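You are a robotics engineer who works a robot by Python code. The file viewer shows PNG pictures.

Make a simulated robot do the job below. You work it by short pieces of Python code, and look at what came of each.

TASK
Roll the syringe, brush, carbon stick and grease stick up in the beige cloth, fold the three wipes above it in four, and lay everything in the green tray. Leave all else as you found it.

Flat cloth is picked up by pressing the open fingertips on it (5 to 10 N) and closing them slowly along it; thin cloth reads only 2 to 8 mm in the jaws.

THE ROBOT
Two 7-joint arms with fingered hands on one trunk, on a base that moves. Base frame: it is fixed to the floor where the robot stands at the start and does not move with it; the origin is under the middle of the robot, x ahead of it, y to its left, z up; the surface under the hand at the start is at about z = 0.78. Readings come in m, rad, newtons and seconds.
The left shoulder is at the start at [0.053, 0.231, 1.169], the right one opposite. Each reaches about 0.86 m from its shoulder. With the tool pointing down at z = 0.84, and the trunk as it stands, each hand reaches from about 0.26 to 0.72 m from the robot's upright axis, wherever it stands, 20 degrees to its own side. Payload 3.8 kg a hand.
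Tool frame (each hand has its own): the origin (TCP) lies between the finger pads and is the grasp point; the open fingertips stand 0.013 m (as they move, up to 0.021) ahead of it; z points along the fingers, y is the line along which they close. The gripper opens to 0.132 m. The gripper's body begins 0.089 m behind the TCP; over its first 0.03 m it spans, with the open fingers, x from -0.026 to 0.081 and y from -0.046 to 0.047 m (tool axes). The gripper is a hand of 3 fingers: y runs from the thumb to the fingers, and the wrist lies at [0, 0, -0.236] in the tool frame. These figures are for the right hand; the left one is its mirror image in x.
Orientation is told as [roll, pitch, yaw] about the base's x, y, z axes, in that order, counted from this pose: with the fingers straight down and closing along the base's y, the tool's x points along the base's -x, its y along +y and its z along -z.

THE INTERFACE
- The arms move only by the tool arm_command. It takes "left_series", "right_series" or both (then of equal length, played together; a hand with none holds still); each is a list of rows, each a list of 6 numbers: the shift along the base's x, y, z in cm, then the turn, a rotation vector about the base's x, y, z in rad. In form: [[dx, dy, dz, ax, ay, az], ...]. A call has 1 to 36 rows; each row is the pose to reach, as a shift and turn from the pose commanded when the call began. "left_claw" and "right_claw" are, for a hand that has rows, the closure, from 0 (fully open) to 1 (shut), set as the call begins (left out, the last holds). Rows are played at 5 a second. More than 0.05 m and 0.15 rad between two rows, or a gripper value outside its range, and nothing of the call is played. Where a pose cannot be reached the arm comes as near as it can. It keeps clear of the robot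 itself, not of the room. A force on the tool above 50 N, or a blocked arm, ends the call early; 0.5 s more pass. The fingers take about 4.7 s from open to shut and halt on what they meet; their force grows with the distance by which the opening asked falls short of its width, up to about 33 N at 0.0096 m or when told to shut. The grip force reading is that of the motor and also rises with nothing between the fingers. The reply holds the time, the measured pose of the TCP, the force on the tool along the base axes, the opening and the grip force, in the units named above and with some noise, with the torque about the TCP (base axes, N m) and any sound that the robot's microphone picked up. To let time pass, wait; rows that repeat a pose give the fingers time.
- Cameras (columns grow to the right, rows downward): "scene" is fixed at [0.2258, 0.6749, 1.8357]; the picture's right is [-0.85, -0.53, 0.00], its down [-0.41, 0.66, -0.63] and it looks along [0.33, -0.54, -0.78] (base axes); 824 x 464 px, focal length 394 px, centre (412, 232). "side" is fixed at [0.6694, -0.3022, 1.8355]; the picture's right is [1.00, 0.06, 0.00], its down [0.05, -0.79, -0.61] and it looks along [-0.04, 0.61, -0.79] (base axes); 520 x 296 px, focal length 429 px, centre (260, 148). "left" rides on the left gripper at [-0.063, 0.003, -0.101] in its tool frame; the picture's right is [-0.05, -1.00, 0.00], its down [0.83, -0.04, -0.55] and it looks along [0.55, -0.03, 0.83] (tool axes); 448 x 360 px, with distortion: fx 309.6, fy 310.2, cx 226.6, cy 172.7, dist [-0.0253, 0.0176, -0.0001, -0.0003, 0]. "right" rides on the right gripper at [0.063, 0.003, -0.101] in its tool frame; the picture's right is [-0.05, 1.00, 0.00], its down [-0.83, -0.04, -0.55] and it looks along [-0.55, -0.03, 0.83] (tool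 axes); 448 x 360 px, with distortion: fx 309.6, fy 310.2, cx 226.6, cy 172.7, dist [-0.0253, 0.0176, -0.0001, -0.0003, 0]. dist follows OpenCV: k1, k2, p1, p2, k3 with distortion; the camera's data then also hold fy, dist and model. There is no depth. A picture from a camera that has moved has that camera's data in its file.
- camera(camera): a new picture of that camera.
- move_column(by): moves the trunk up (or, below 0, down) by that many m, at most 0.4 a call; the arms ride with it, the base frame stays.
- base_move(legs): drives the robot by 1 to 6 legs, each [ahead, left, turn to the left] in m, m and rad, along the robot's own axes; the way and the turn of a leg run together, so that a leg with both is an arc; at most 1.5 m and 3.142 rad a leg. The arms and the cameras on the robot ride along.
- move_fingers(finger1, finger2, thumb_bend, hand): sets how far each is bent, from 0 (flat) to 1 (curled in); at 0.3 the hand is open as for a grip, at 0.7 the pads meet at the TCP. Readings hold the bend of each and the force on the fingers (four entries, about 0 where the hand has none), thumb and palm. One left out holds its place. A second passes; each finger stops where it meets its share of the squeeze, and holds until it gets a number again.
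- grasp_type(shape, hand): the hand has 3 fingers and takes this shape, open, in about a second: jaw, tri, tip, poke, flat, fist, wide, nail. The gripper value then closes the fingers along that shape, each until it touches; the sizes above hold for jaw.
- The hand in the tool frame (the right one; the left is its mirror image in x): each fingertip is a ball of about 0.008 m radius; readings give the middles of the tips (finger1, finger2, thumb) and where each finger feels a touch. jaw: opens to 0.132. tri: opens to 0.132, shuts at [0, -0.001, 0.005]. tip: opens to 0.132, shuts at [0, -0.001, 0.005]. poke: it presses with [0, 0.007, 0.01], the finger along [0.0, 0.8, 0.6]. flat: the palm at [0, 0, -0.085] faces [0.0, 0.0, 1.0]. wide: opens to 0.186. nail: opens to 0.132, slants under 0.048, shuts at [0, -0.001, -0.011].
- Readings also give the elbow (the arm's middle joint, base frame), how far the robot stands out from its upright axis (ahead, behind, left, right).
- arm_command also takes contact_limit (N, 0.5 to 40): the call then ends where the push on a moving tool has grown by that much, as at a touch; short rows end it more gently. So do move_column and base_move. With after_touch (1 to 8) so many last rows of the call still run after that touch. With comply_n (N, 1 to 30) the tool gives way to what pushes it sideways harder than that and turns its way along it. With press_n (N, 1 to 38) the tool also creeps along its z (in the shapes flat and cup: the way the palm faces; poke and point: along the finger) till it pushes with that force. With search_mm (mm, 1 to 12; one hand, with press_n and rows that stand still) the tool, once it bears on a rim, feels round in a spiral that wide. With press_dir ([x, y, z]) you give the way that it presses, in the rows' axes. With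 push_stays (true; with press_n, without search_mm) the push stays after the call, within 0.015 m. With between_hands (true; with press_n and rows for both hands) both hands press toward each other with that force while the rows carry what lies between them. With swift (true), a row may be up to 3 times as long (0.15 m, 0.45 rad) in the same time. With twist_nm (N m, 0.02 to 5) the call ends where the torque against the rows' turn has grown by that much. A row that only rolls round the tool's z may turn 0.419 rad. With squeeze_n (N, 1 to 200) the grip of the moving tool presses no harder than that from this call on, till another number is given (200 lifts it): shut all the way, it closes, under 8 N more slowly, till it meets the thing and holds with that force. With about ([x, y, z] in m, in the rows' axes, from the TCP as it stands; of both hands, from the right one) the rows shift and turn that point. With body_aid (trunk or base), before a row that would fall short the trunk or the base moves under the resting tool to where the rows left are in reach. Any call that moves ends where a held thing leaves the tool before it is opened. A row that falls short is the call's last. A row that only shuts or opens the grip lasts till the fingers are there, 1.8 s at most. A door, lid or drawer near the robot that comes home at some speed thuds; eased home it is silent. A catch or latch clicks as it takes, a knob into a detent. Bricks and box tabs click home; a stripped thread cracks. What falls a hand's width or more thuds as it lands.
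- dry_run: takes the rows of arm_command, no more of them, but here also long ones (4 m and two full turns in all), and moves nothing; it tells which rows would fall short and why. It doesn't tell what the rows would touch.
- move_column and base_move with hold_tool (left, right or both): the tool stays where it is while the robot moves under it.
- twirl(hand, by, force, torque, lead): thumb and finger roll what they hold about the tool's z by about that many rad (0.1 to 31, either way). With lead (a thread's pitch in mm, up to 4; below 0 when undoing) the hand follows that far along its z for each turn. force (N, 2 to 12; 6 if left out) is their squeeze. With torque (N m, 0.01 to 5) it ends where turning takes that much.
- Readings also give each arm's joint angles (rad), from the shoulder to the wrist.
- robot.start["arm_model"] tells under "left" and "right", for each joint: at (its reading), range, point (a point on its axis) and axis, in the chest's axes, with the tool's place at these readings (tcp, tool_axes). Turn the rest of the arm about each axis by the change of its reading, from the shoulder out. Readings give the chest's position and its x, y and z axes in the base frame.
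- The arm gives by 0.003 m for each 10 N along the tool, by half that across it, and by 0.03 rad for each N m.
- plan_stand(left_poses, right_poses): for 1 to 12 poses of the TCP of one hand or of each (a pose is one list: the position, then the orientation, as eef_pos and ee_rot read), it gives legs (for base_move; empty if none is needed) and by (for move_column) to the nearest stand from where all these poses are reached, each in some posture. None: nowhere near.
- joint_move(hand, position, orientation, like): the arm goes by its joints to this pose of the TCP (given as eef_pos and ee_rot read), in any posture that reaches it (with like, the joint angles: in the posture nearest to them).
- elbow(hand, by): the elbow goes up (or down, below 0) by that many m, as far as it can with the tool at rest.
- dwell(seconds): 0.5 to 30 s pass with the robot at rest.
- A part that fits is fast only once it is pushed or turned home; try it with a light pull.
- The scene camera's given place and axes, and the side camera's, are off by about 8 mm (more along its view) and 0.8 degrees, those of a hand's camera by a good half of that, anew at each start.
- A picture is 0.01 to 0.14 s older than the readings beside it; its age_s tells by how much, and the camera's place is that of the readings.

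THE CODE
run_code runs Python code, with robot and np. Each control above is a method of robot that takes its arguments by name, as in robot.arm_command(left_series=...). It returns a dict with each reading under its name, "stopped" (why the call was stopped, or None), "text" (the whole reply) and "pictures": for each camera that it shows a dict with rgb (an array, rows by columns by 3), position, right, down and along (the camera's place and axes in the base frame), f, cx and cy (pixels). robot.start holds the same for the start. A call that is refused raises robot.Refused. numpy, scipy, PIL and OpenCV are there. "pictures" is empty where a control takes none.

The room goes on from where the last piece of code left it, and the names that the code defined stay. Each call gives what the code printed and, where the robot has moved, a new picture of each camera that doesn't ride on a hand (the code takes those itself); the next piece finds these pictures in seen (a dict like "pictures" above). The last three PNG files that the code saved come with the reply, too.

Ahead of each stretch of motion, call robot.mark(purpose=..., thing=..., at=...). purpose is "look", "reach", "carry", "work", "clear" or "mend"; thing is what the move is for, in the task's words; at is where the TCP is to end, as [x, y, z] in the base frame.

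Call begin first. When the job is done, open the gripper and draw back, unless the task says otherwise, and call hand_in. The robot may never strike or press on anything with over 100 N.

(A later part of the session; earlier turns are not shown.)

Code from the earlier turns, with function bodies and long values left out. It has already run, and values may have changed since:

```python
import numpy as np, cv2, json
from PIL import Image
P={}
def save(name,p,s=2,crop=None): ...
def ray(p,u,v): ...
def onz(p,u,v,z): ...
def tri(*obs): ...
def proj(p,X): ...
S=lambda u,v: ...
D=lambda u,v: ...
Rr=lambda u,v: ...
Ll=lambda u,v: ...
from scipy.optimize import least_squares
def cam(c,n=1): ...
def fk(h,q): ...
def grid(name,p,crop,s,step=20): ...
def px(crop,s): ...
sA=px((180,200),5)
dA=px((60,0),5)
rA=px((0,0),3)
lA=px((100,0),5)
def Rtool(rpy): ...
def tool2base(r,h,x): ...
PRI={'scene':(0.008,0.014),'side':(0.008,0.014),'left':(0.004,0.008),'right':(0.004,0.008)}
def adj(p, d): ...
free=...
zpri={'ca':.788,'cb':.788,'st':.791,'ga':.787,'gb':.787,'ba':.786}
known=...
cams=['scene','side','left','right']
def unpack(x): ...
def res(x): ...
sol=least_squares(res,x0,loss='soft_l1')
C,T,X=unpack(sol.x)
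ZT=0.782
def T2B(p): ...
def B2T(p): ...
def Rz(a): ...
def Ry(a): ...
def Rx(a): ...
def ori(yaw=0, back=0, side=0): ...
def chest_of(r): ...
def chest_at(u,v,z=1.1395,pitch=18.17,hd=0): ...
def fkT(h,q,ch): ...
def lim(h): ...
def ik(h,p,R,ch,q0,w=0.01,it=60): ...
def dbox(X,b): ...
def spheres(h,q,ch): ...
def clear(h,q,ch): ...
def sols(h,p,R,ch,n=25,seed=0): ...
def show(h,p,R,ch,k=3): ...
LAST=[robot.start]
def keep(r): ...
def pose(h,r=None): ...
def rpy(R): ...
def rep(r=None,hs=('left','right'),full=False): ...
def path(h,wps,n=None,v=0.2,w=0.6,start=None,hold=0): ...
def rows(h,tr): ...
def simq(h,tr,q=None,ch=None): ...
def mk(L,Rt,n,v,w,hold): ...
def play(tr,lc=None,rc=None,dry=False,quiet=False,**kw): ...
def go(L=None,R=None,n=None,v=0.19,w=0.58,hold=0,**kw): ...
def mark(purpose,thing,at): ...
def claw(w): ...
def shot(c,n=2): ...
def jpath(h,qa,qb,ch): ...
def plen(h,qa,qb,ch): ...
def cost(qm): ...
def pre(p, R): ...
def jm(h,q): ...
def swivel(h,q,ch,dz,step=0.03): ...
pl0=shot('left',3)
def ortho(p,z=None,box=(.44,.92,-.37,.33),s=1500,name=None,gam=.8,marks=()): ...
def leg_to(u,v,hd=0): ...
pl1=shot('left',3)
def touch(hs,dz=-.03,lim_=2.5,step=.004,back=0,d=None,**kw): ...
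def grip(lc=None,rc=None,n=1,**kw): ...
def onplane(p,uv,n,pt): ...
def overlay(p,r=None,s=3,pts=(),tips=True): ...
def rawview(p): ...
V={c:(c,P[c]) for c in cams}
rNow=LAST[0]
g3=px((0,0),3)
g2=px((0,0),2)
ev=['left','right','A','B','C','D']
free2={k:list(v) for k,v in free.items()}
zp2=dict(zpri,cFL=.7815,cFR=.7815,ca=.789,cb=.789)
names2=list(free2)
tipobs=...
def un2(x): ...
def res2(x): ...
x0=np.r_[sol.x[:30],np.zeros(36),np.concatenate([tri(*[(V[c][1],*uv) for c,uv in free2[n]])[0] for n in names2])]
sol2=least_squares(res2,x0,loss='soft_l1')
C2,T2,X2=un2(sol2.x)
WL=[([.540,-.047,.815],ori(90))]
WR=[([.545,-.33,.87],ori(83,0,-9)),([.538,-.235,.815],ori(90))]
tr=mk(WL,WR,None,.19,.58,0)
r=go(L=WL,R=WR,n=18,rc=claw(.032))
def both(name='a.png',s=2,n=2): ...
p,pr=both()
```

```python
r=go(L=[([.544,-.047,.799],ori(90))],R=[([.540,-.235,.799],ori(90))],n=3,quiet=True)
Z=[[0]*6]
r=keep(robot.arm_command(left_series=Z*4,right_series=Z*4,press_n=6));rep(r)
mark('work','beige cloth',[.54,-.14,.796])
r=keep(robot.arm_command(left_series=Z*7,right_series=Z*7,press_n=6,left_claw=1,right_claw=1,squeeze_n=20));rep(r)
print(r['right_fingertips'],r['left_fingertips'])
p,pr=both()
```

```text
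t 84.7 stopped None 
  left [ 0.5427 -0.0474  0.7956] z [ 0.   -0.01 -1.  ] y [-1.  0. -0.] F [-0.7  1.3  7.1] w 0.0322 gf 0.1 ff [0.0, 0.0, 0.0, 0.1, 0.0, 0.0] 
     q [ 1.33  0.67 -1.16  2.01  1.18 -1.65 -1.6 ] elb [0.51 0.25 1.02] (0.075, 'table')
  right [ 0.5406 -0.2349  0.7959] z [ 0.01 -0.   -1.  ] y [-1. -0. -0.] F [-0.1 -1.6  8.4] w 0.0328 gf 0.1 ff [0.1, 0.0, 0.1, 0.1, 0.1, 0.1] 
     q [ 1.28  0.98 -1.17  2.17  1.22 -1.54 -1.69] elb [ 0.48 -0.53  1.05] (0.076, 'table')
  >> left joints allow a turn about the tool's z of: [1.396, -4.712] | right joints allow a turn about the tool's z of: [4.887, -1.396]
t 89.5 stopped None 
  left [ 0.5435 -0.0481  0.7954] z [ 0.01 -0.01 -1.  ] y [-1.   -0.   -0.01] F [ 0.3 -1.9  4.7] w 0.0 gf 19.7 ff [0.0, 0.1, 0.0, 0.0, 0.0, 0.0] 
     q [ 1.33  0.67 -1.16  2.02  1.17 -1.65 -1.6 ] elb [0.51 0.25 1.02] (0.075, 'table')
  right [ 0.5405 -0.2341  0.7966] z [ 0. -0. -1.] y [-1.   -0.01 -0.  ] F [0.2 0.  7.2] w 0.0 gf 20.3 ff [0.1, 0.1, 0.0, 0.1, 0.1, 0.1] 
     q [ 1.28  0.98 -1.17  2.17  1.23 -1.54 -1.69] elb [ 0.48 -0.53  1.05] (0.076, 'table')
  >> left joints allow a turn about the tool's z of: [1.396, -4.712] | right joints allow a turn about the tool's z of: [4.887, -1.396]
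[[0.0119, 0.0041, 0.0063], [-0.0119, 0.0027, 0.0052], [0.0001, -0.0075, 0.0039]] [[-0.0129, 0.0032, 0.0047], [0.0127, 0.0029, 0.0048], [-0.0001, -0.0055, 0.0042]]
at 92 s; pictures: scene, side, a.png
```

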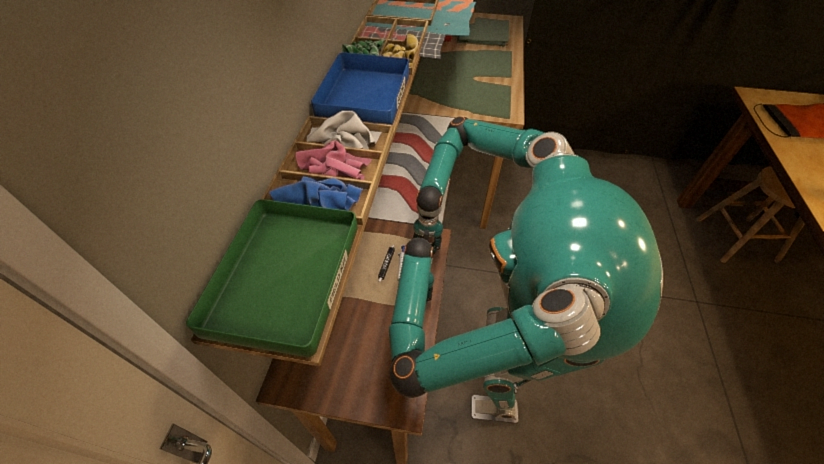

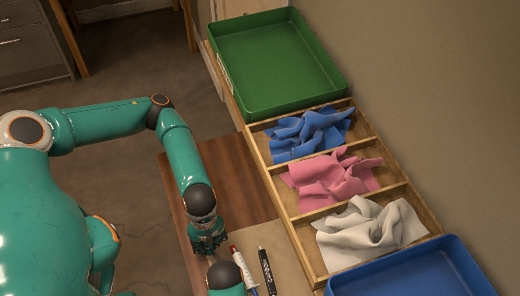

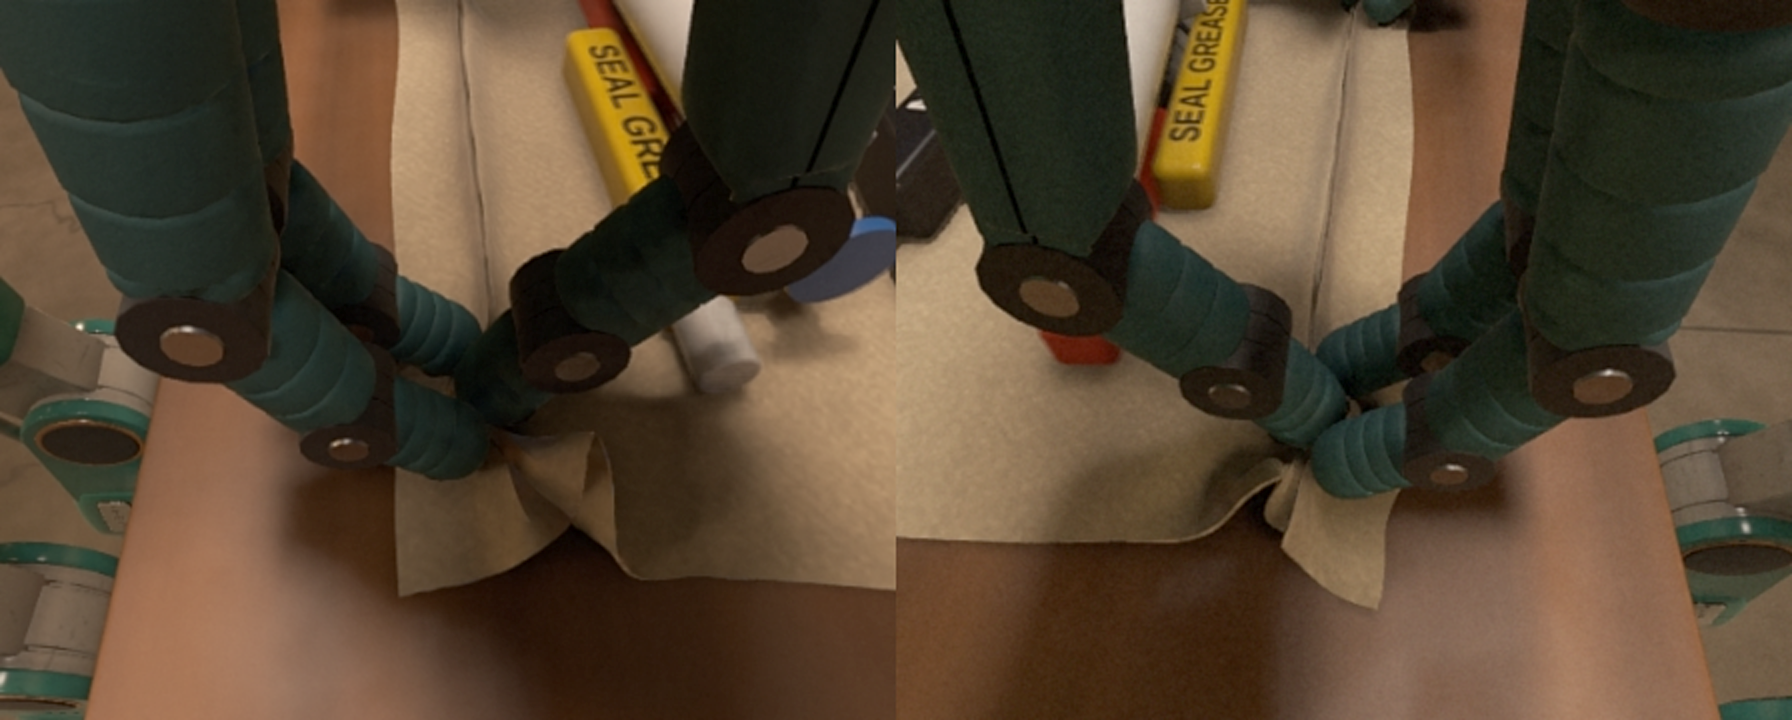

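```python
def fixed(name='b.png',n=2,cs=(300,190,480,400),cd=(130,130,330,296),s=4.5):
    a=shot('scene',n);b=shot('side',n)
    A=cv2.resize(a['rgb'][cs[1]:cs[3],cs[0]:cs[2]],None,fx=s,fy=s,interpolation=cv2.INTER_CUBIC);k=A.shape[0]/(cd[3]-cd[1])
    B=cv2.resize(b['rgb'][cd[1]:cd[3],cd[0]:cd[2]],(int((cd[2]-cd[0])*k),A.shape[0]),interpolation=cv2.INTER_CUBIC)
    Image.fromarray((255*(np.hstack([A,B])/255.)**.8).astype(np.uint8)).save(name);return a,b
fixed('c.png')
pL,pR=pose('left')[0],pose('right')[0]
mark('work','beige cloth',[.64,-.14,.83])
r=go(L=[(pL+[.010,0,.028],ori(90))],R=[(pR+[.010,0,.028],ori(90))],n=5)
p,pr=both();fixed();
```

```text
t 99.6 stopped None 
  left [ 0.5538 -0.0478  0.8211] z [-0.  0. -1.] y [-1. -0.  0.] F [-0.3 -1.8 -0.3] w 0.0 gf 19.6 ff [0.0, 0.1, 0.1, 0.0, 0.1, 0.1] 
     q [ 1.38  0.68 -1.12  2.    1.24 -1.69 -1.61] elb [0.51 0.25 1.03] (0.086, 'shelf')
  right [ 0.5497 -0.2341  0.8217] z [-0. -0. -1.] y [-1.  0. -0.] F [ 0.3  1.4 -0.1] w 0.0 gf 20.1 ff [0.0, 0.0, 0.1, 0.0, 0.1, 0.2] 
     q [ 1.32  0.99 -1.13  2.17  1.3  -1.57 -1.69] elb [ 0.48 -0.52  1.07] (0.089, 'shelf')
  >> left joints allow a turn about the tool's z of: [1.396, -4.712] | right joints allow a turn about the tool's z of: [4.887, -1.222]
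at 105 s; pictures: scene, side, c.png, a.png, b.png
```

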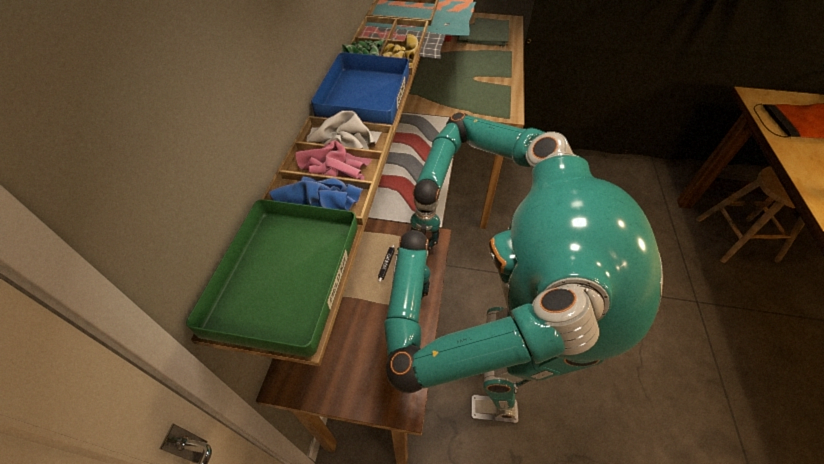

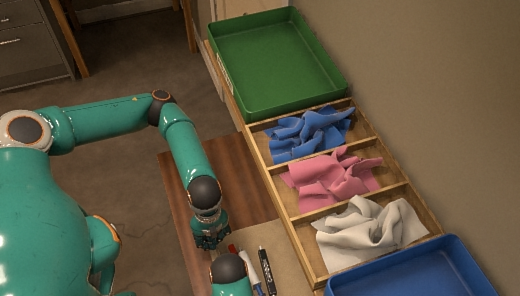

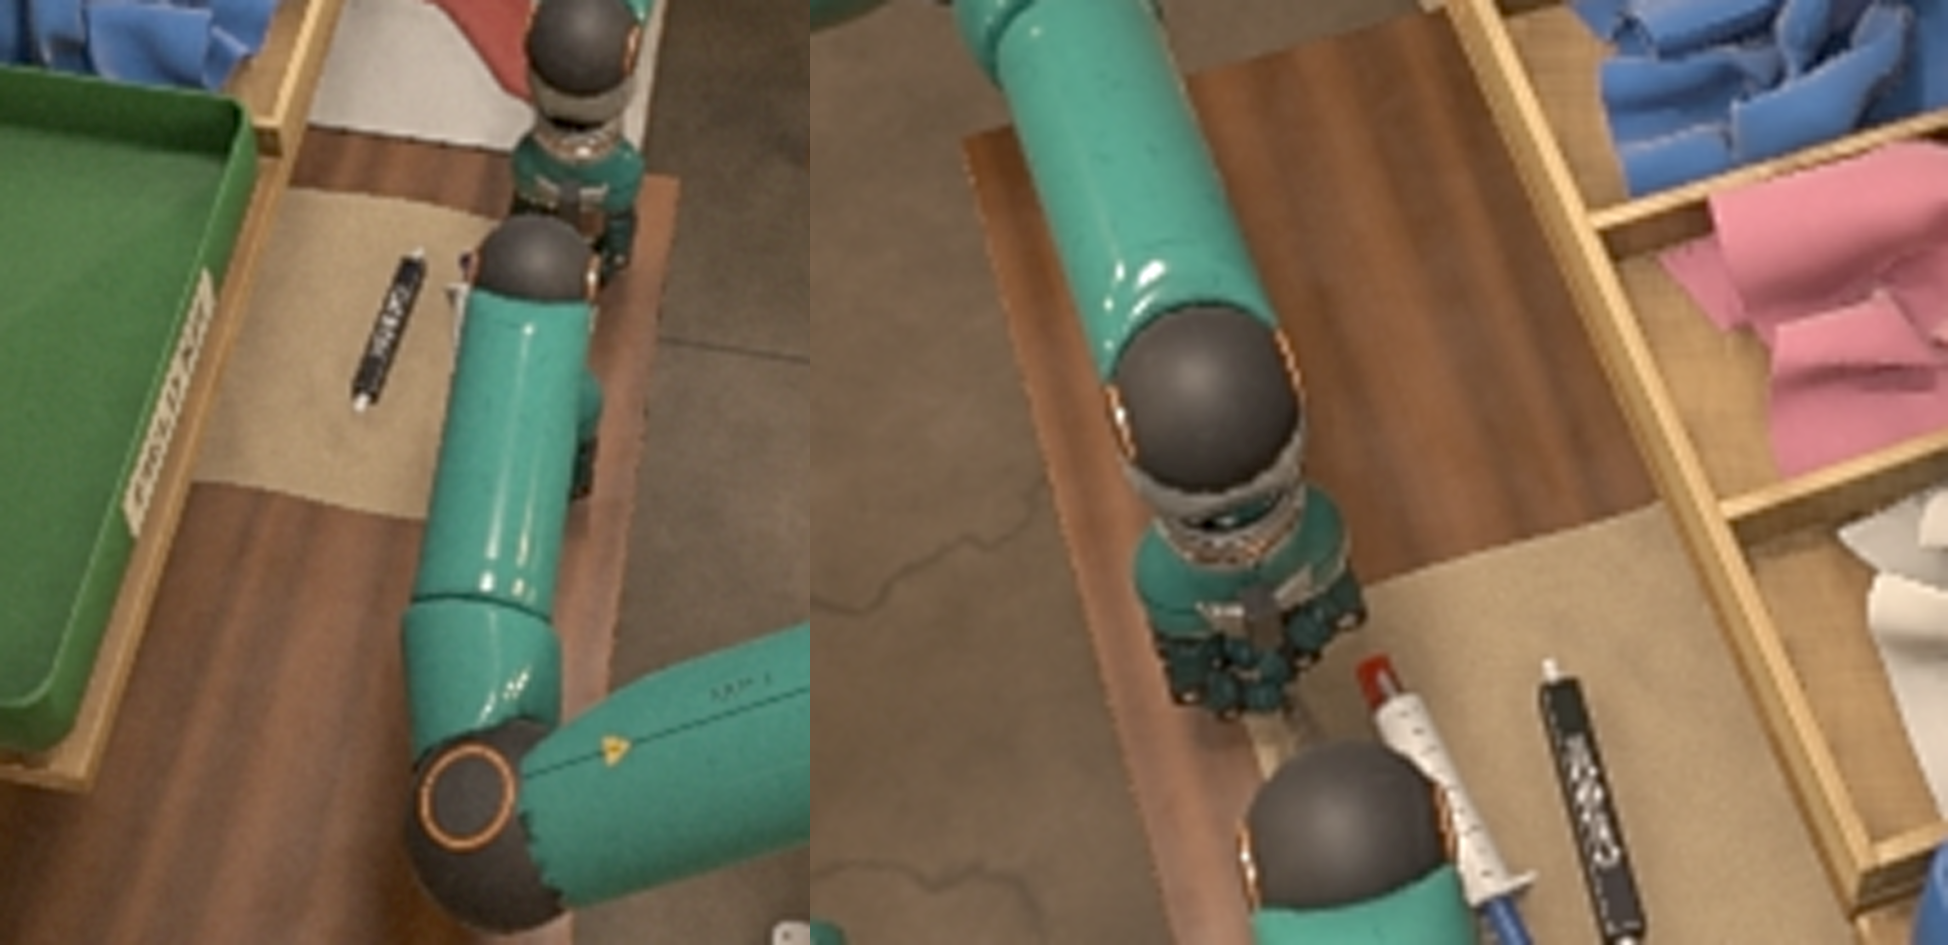

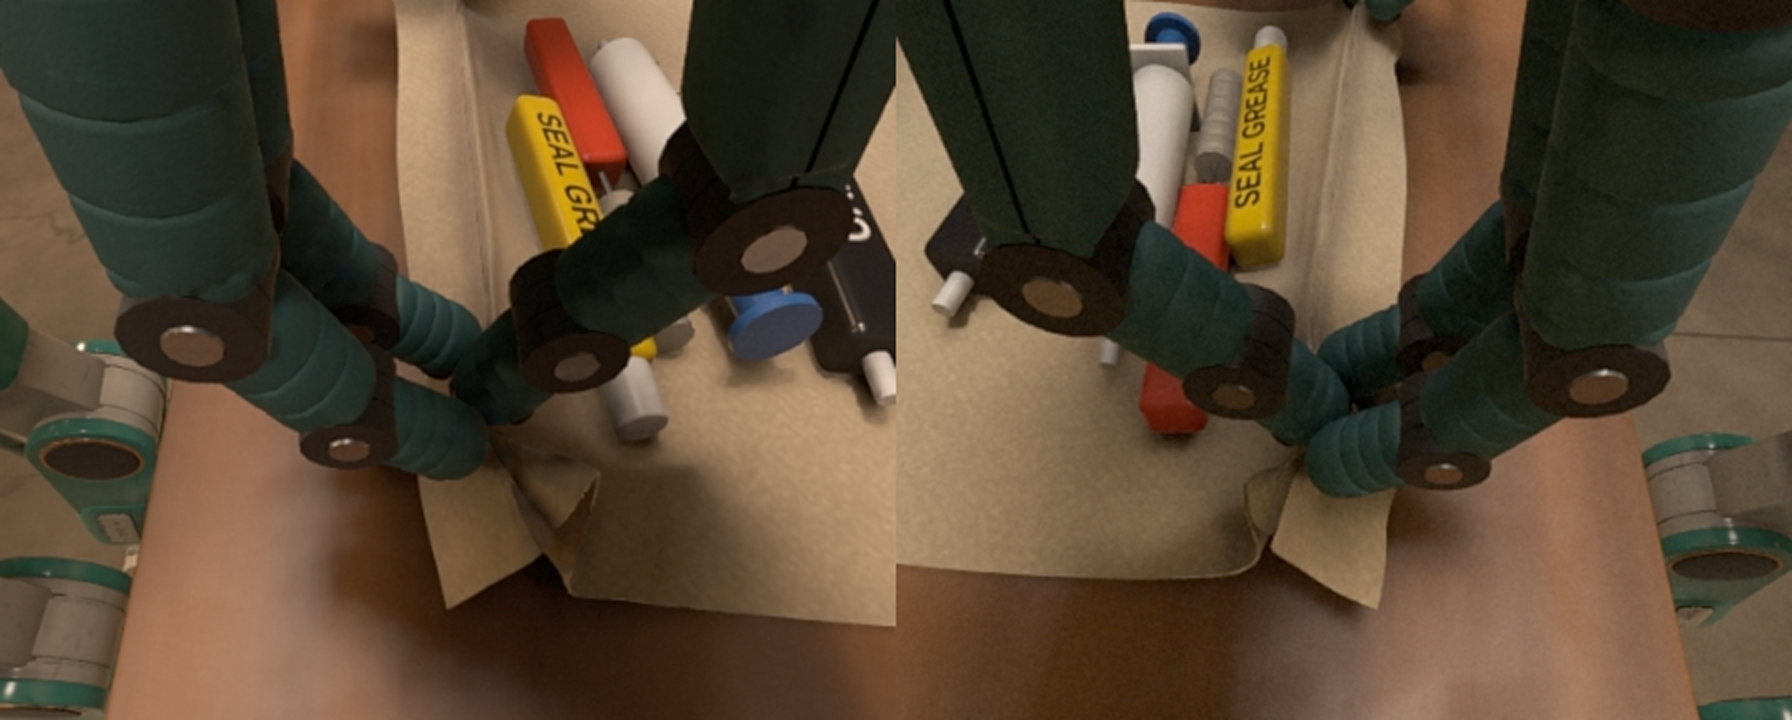

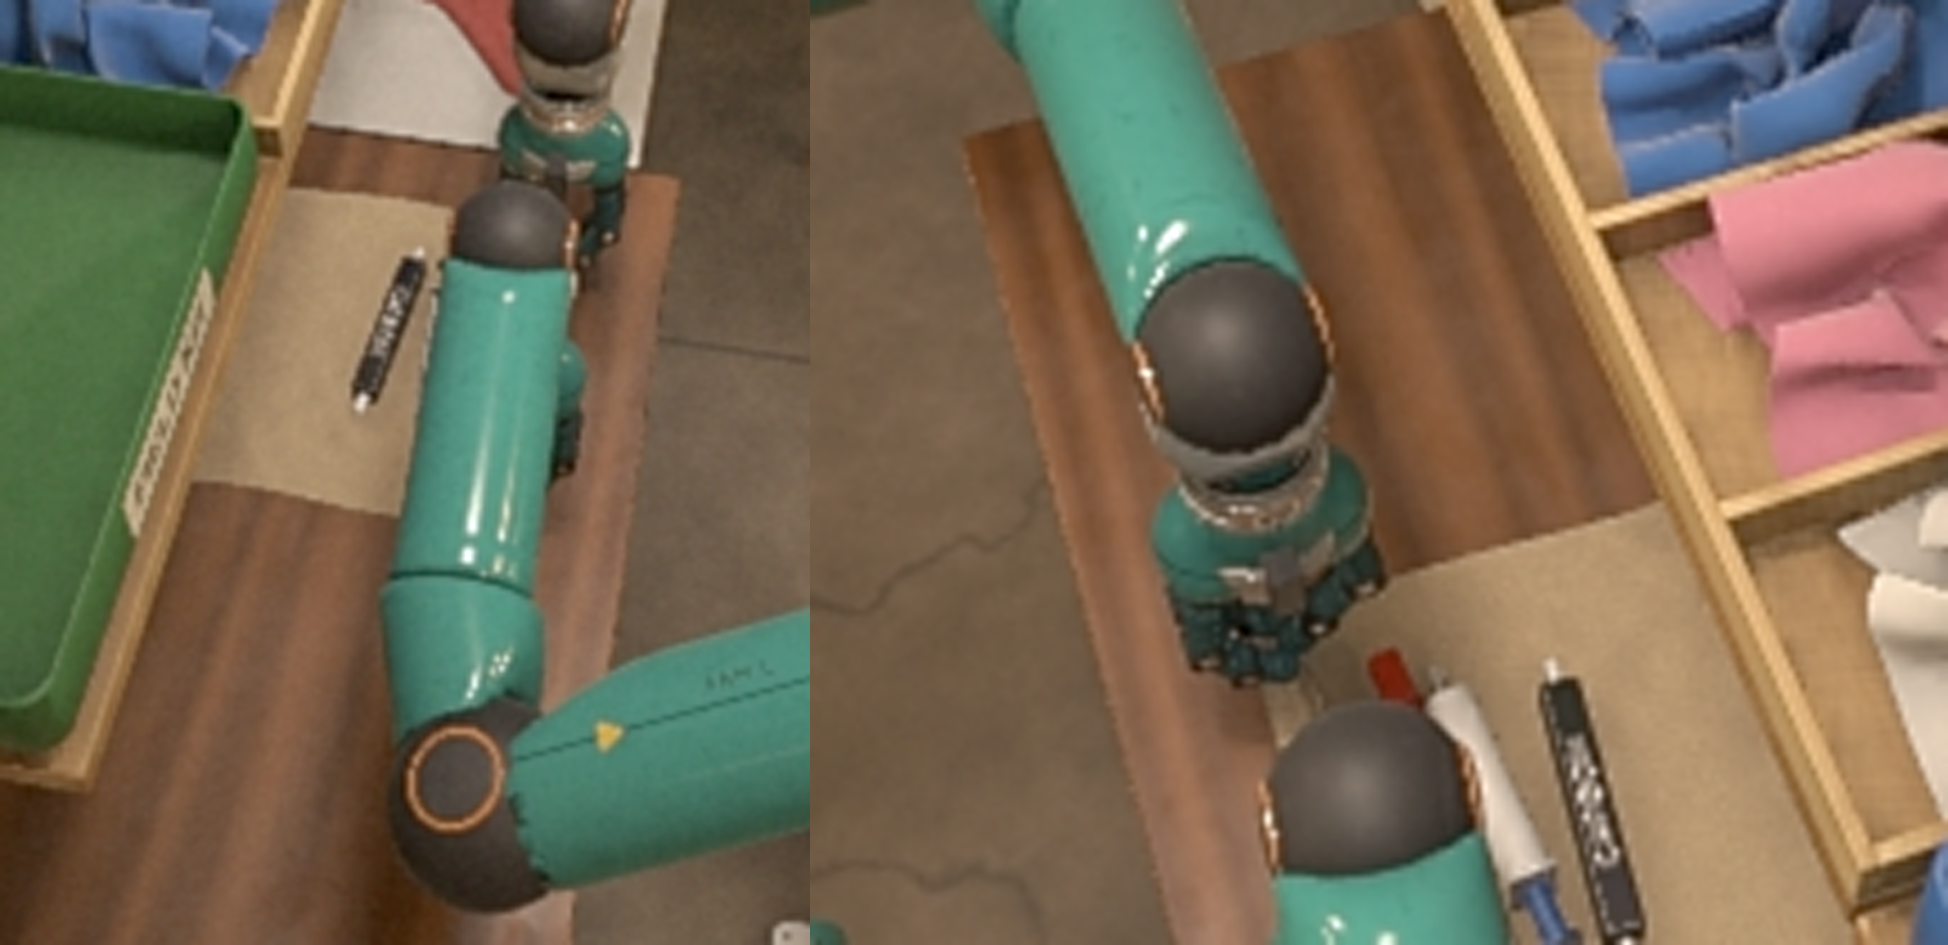

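```python
def pair(wps,vL,vR,du=.004): return dict(L=[([u+du/2,vL,z],R) for u,z,R in wps],R=[([u-du/2,vR,z],R) for u,z,R in wps])
W=pair([(.572,.840,ori(90)),(.602,.851,ori(90,-4)),(.632,.850,ori(90,-10))],-.0495,-.2325)
tr=mk(W['L'],W['R'],None,.06,.3,0);print([simq(h,t) for h,t in tr.items()],len(tr['left']))
r=play(tr)
p,pr=both();fixed();
```

```text
[(array([ 1.5 ,  0.6 , -1.05,  1.54,  1.45, -1.74, -1.94]), array([0.53, 0.21, 1.06]), (0.006, 'shelf'), np.float64(0.0002)), (array([ 1.45,  0.89, -1.09,  1.71,  1.54, -1.66, -2.02]), array([ 0.51, -0.49,  1.08]), (0.006, 'shelf'), np.float64(0.0001))] 10
t 111.8 stopped None 
  left [ 0.6335 -0.0492  0.8495] z [-0.18  0.   -0.98] y [-0.98  0.    0.18] F [-0.2 -0.2  0.4] w 0.0 gf 19.7 ff [0.0, 0.0, 0.0, 0.0, 0.0, 0.1] 
     q [ 1.5   0.6  -1.05  1.54  1.45 -1.74 -1.95] elb [0.53 0.21 1.06] (0.008, 'shelf')
  right [ 0.6305 -0.233   0.8503] z [-0.18 -0.   -0.98] y [-0.98 -0.    0.18] F [ 0.3 -0.1  0.7] w 0.0 gf 19.6 ff [0.0, 0.1, 0.0, 0.1, 0.0, 0.0] 
     q [ 1.45  0.88 -1.09  1.7   1.54 -1.67 -2.03] elb [ 0.51 -0.49  1.08] (0.006, 'shelf')
  >> left joints allow a turn about the tool's z of: [1.047, -4.887] | right joints allow a turn about the tool's z of: [5.061, -0.873]
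at 117 s; pictures: scene, side, a.png, b.png
```

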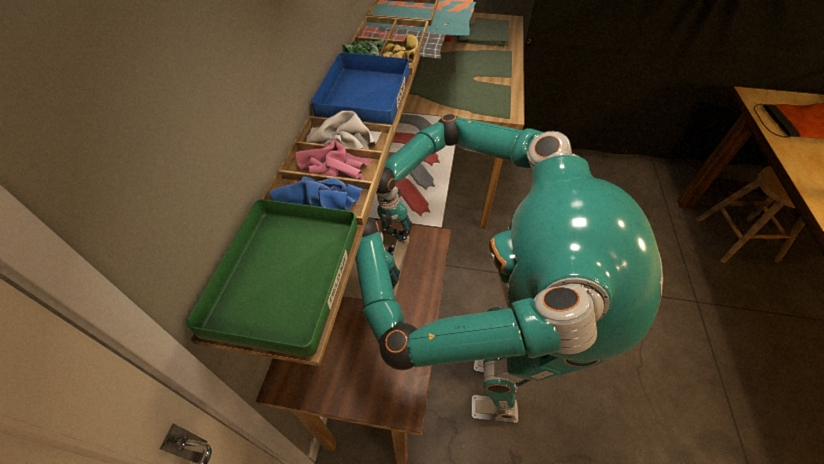

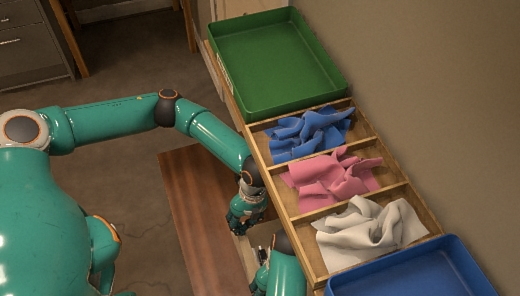

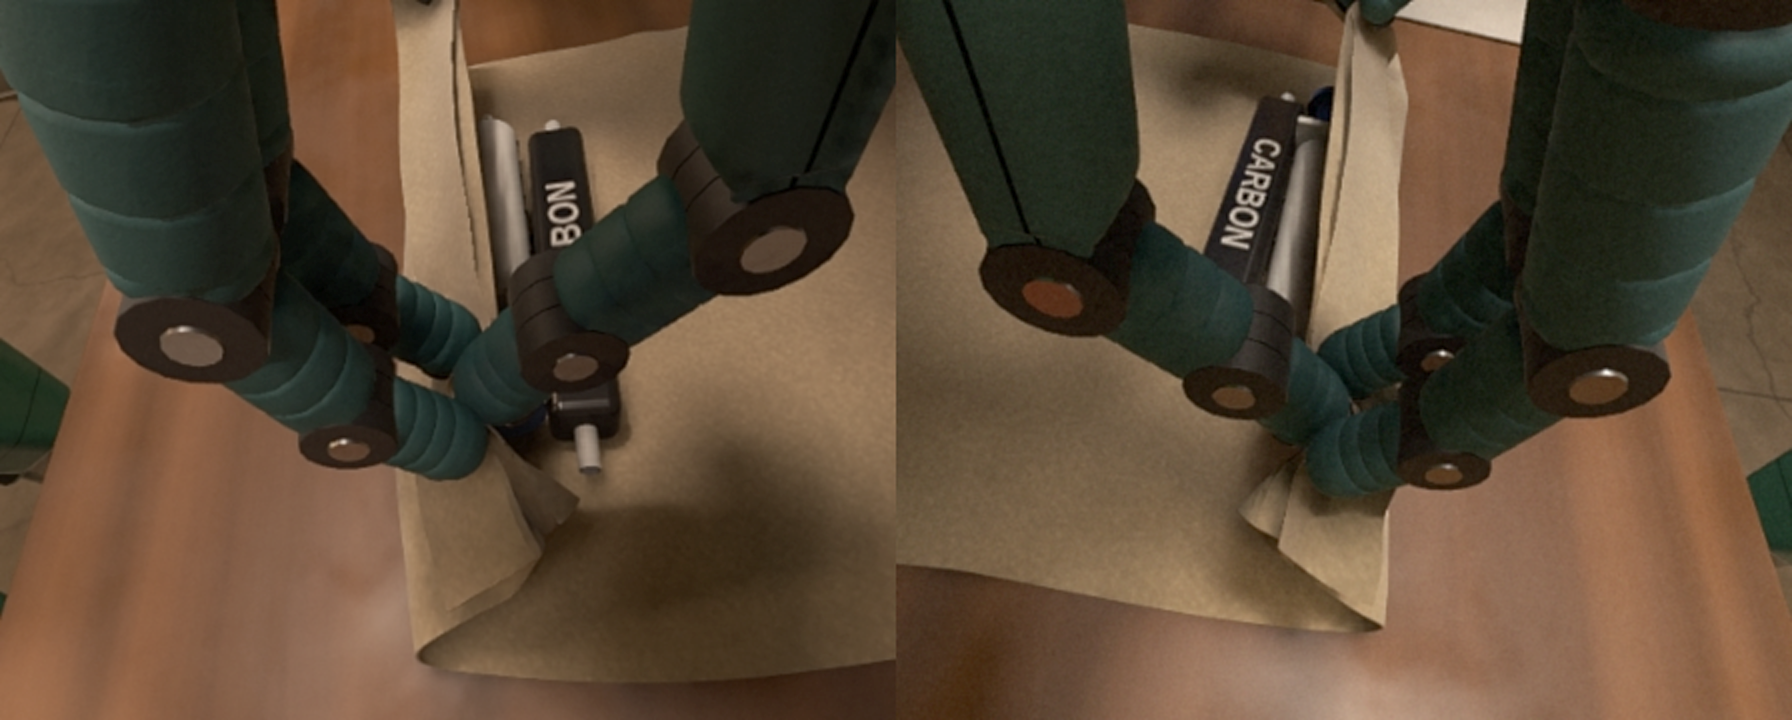

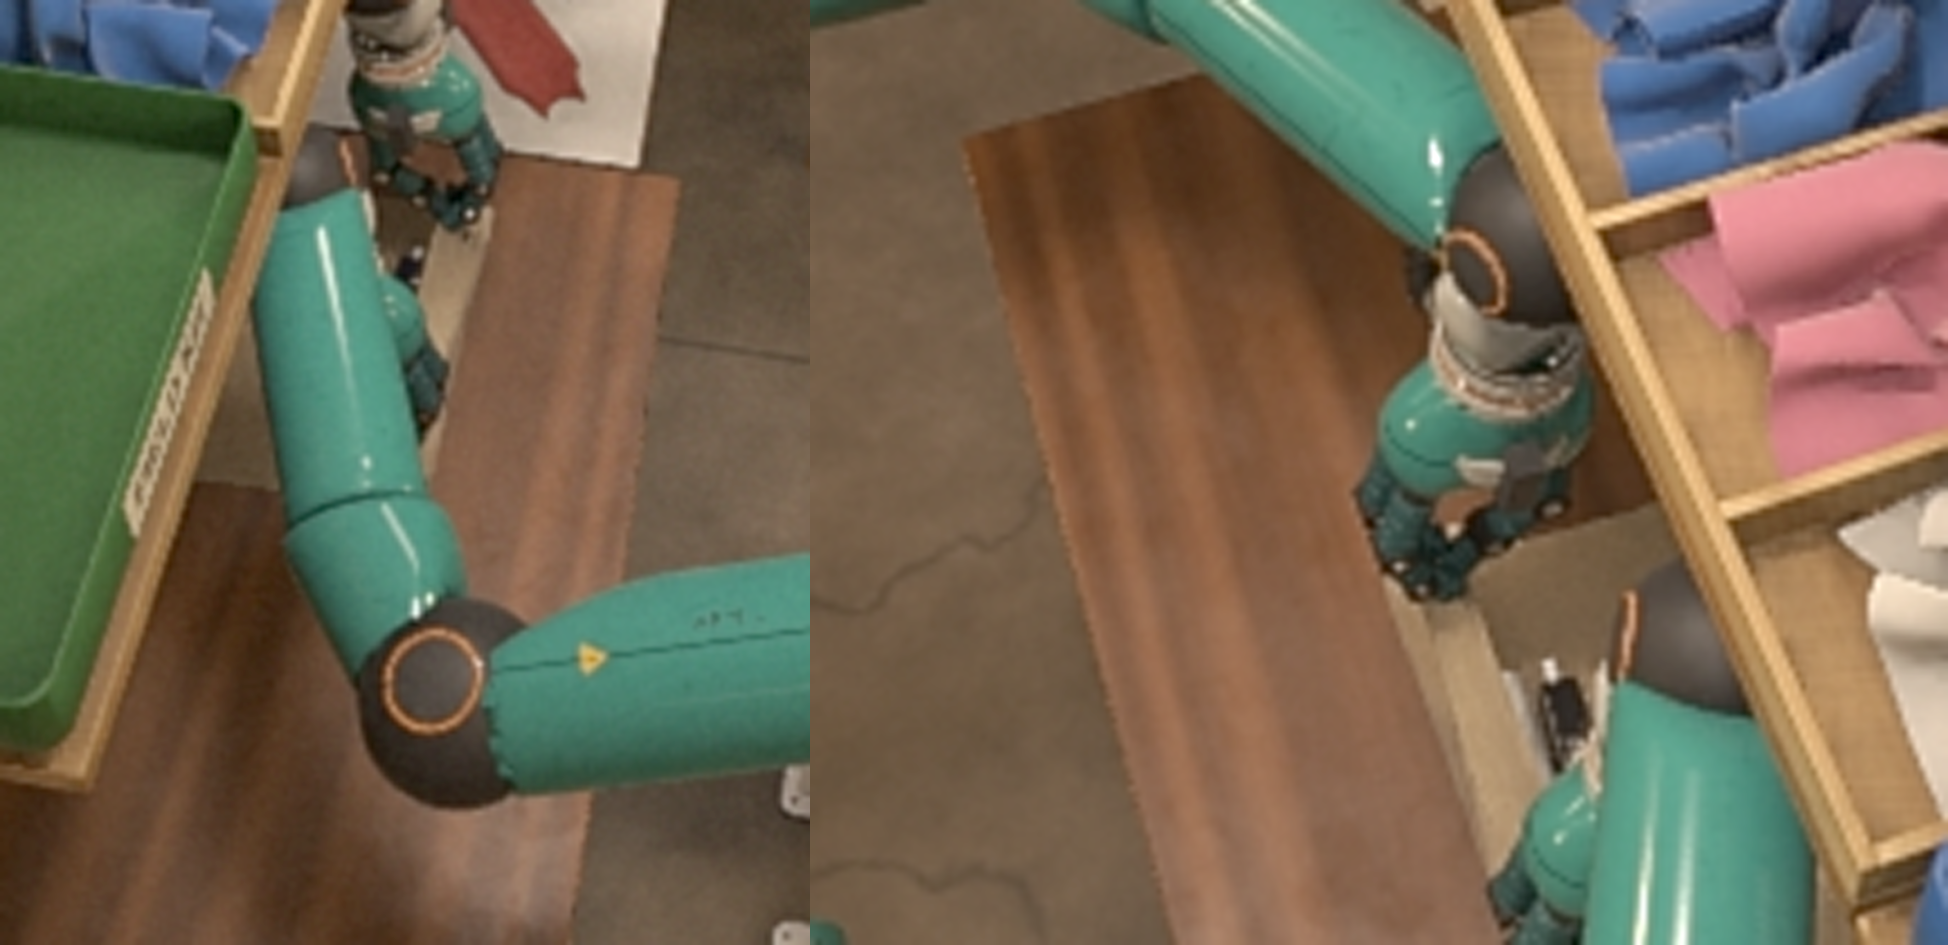

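```python
def safe(tr,m=.012):
    ok=True
    for h,t in tr.items():
        s=simq(h,t[1:] if len(t)>2 else t);print('  sim',h,len(t),s)
        if s[2][0]<m or s[3]>.002: ok=False
    return ok
W=pair([(.655,.840,ori(90,-17)),(.678,.822,ori(90,-22))],-.0490,-.2330)
tr=mk(W['L'],W['R'],None,.05,.3,0)
if safe(tr,.006):
    r=play(tr)
    p,pr=both();fixed();
```

```text
sim left 8 (array([ 1.57,  0.41, -1.08,  0.94,  1.53, -1.8 , -2.3 ]), array([0.54, 0.15, 1.06]), (0.013, 'shelf'), np.float64(0.0001))
  sim right 8 (array([ 1.5 ,  0.68, -1.13,  1.17,  1.62, -1.76, -2.33]), array([ 0.54, -0.42,  1.07]), (0.009, 'shelf'), np.float64(0.0001))
t 123.4 stopped None 
  left [ 0.68   -0.049   0.8219] z [-0.37 -0.   -0.93] y [-0.93  0.    0.37] F [-0.1 -0.6  0.2] w 0.0 gf 19.9 ff [0.1, 0.0, 0.0, 0.0, 0.1, 0.0] 
     q [ 1.56  0.4  -1.07  0.94  1.52 -1.8  -2.31] elb [0.54 0.15 1.06] (0.031, 'shelf')
  right [ 0.676  -0.2332  0.8218] z [-0.37  0.   -0.93] y [-0.93  0.    0.37] F [ 0.6 -0.1  1.6] w 0.0 gf 19.7 ff [0.1, 0.0, 0.1, 0.0, 0.1, 0.0] 
     q [ 1.5   0.68 -1.12  1.18  1.61 -1.77 -2.33] elb [ 0.54 -0.43  1.07] (0.029, 'shelf')
  >> left joints allow a turn about the tool's z of: [0.698, -5.236] | right joints allow a turn about the tool's z of: [5.236, -0.524]
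at 129 s; pictures: scene, side, a.png, b.png
```

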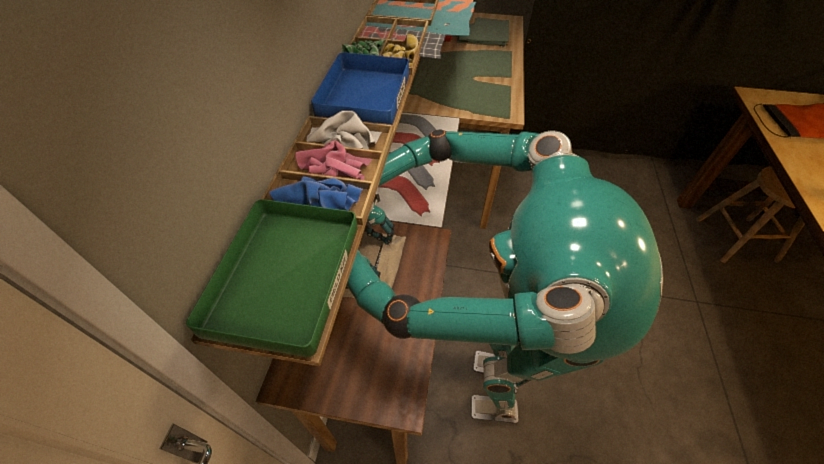

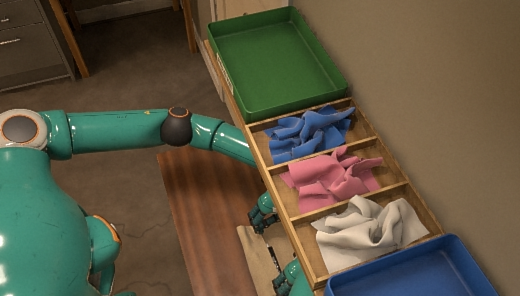

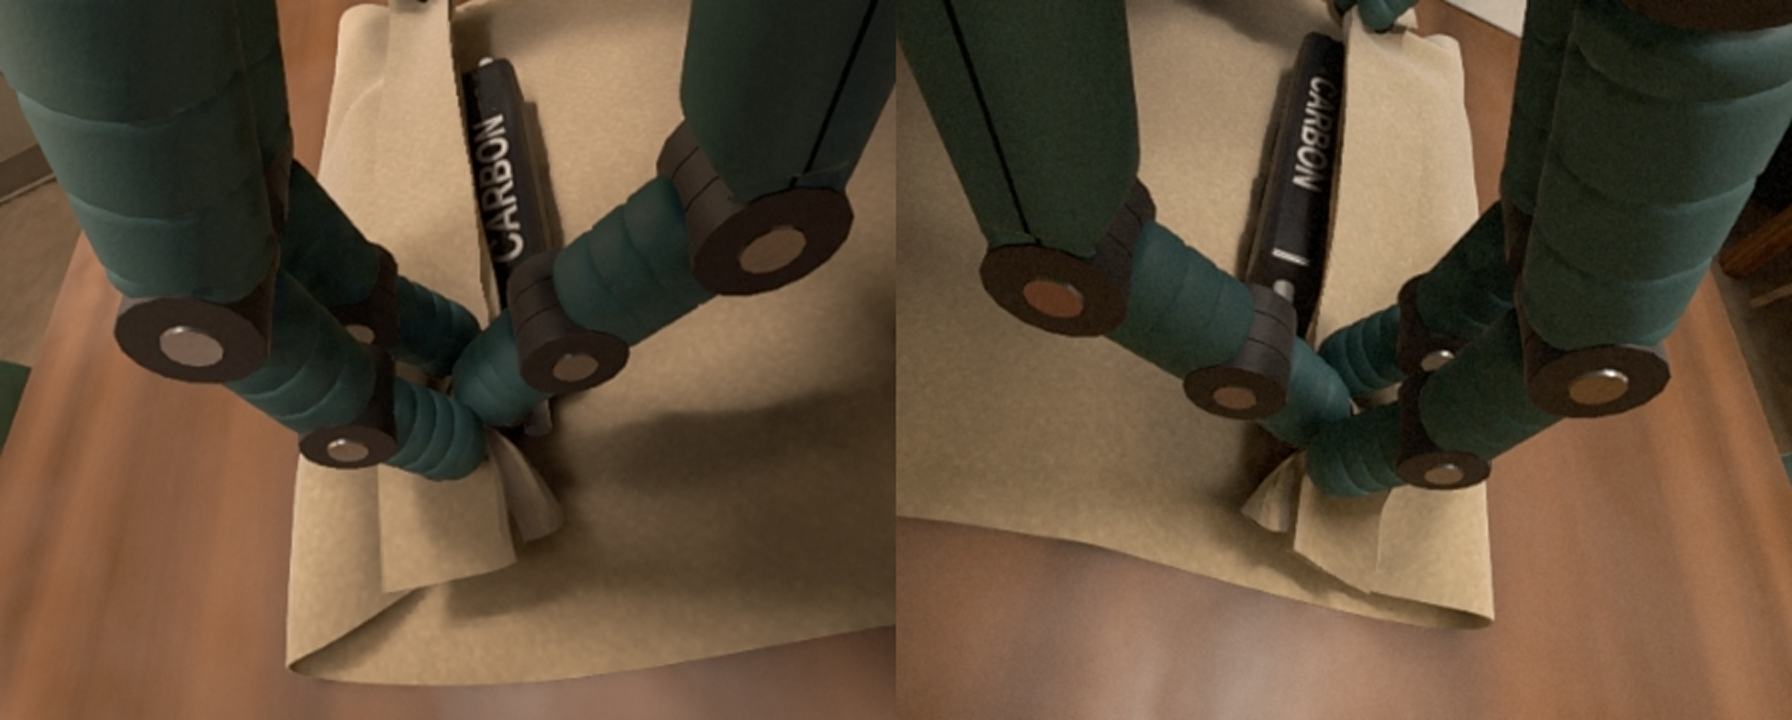

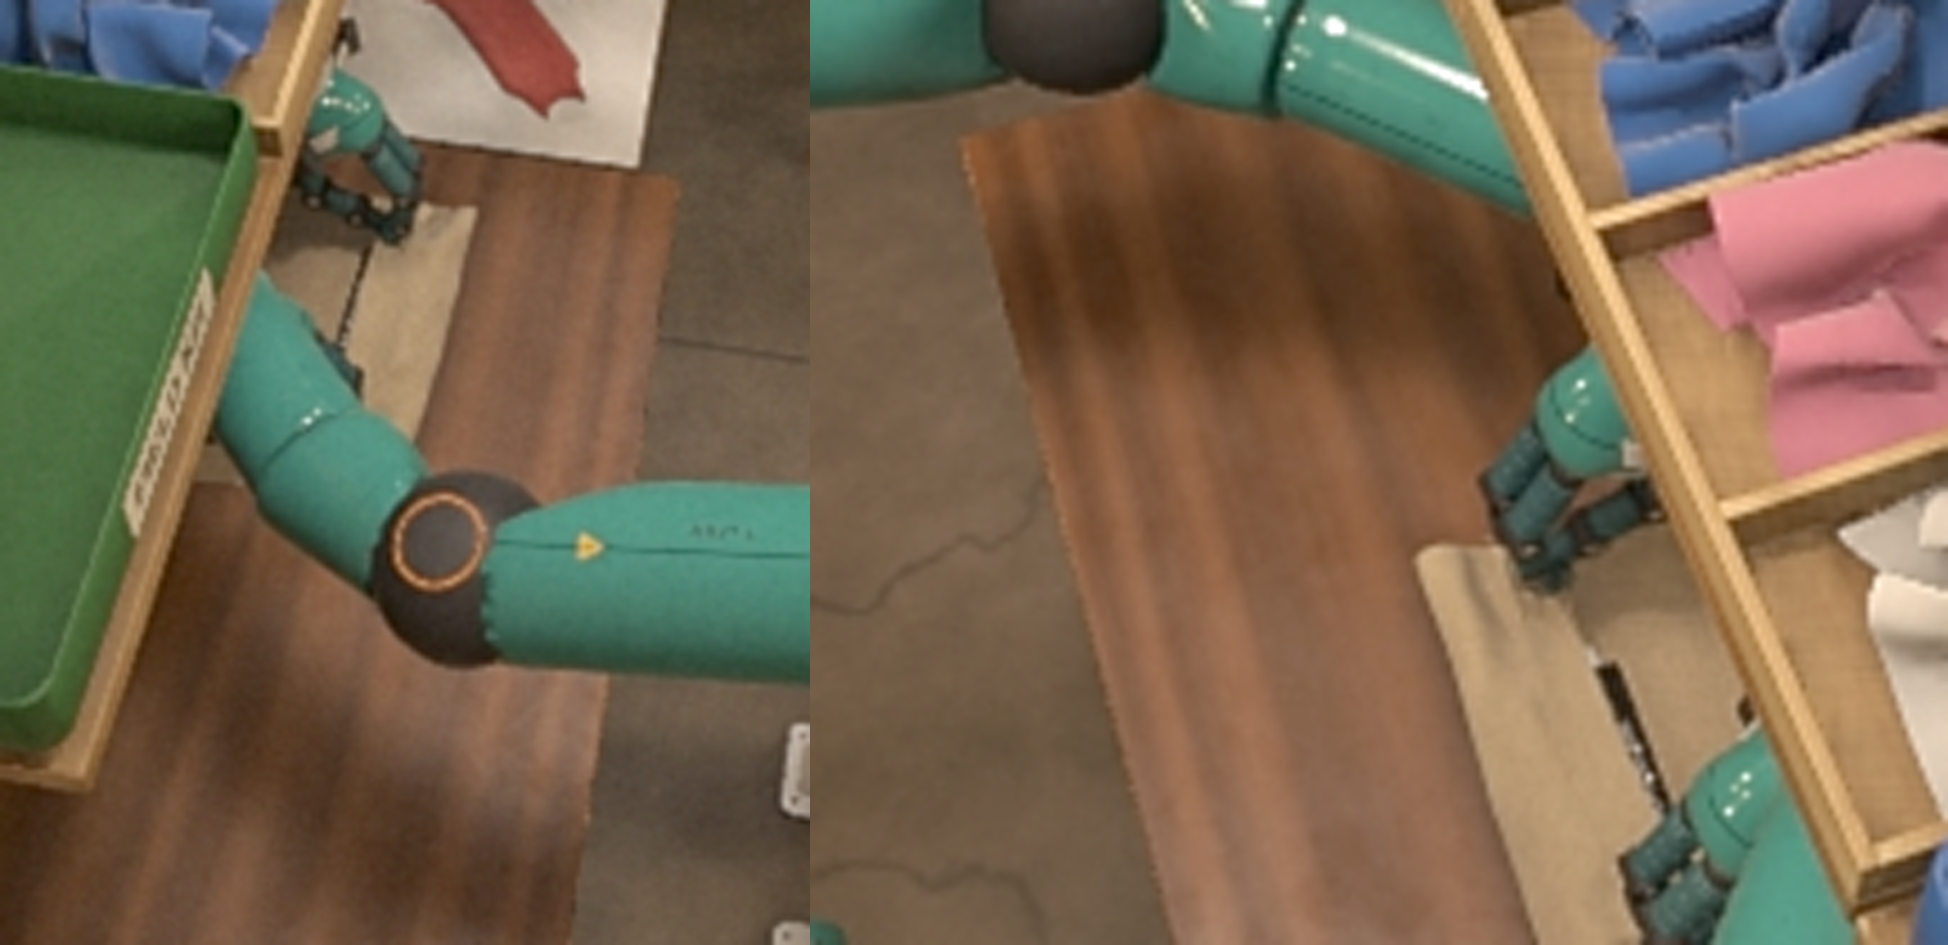

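```python
bx=(.58,.88,-.30,.02)
Image.fromarray(np.hstack([ortho(p,ZT+.003,box=bx,s=2800),ortho(pr,ZT+.003,box=bx,s=2800)])).save('a.png')
a=shot('scene',4);b=shot('side',4)
Image.fromarray(np.hstack([ortho(a,ZT+.018,box=(.55,.78,-.30,.02),s=2800),ortho(b,ZT+.018,box=(.55,.78,-.30,.02),s=2800)])).save('b.png')
```

```text
at 137 s; pictures: a.png, b.png
```

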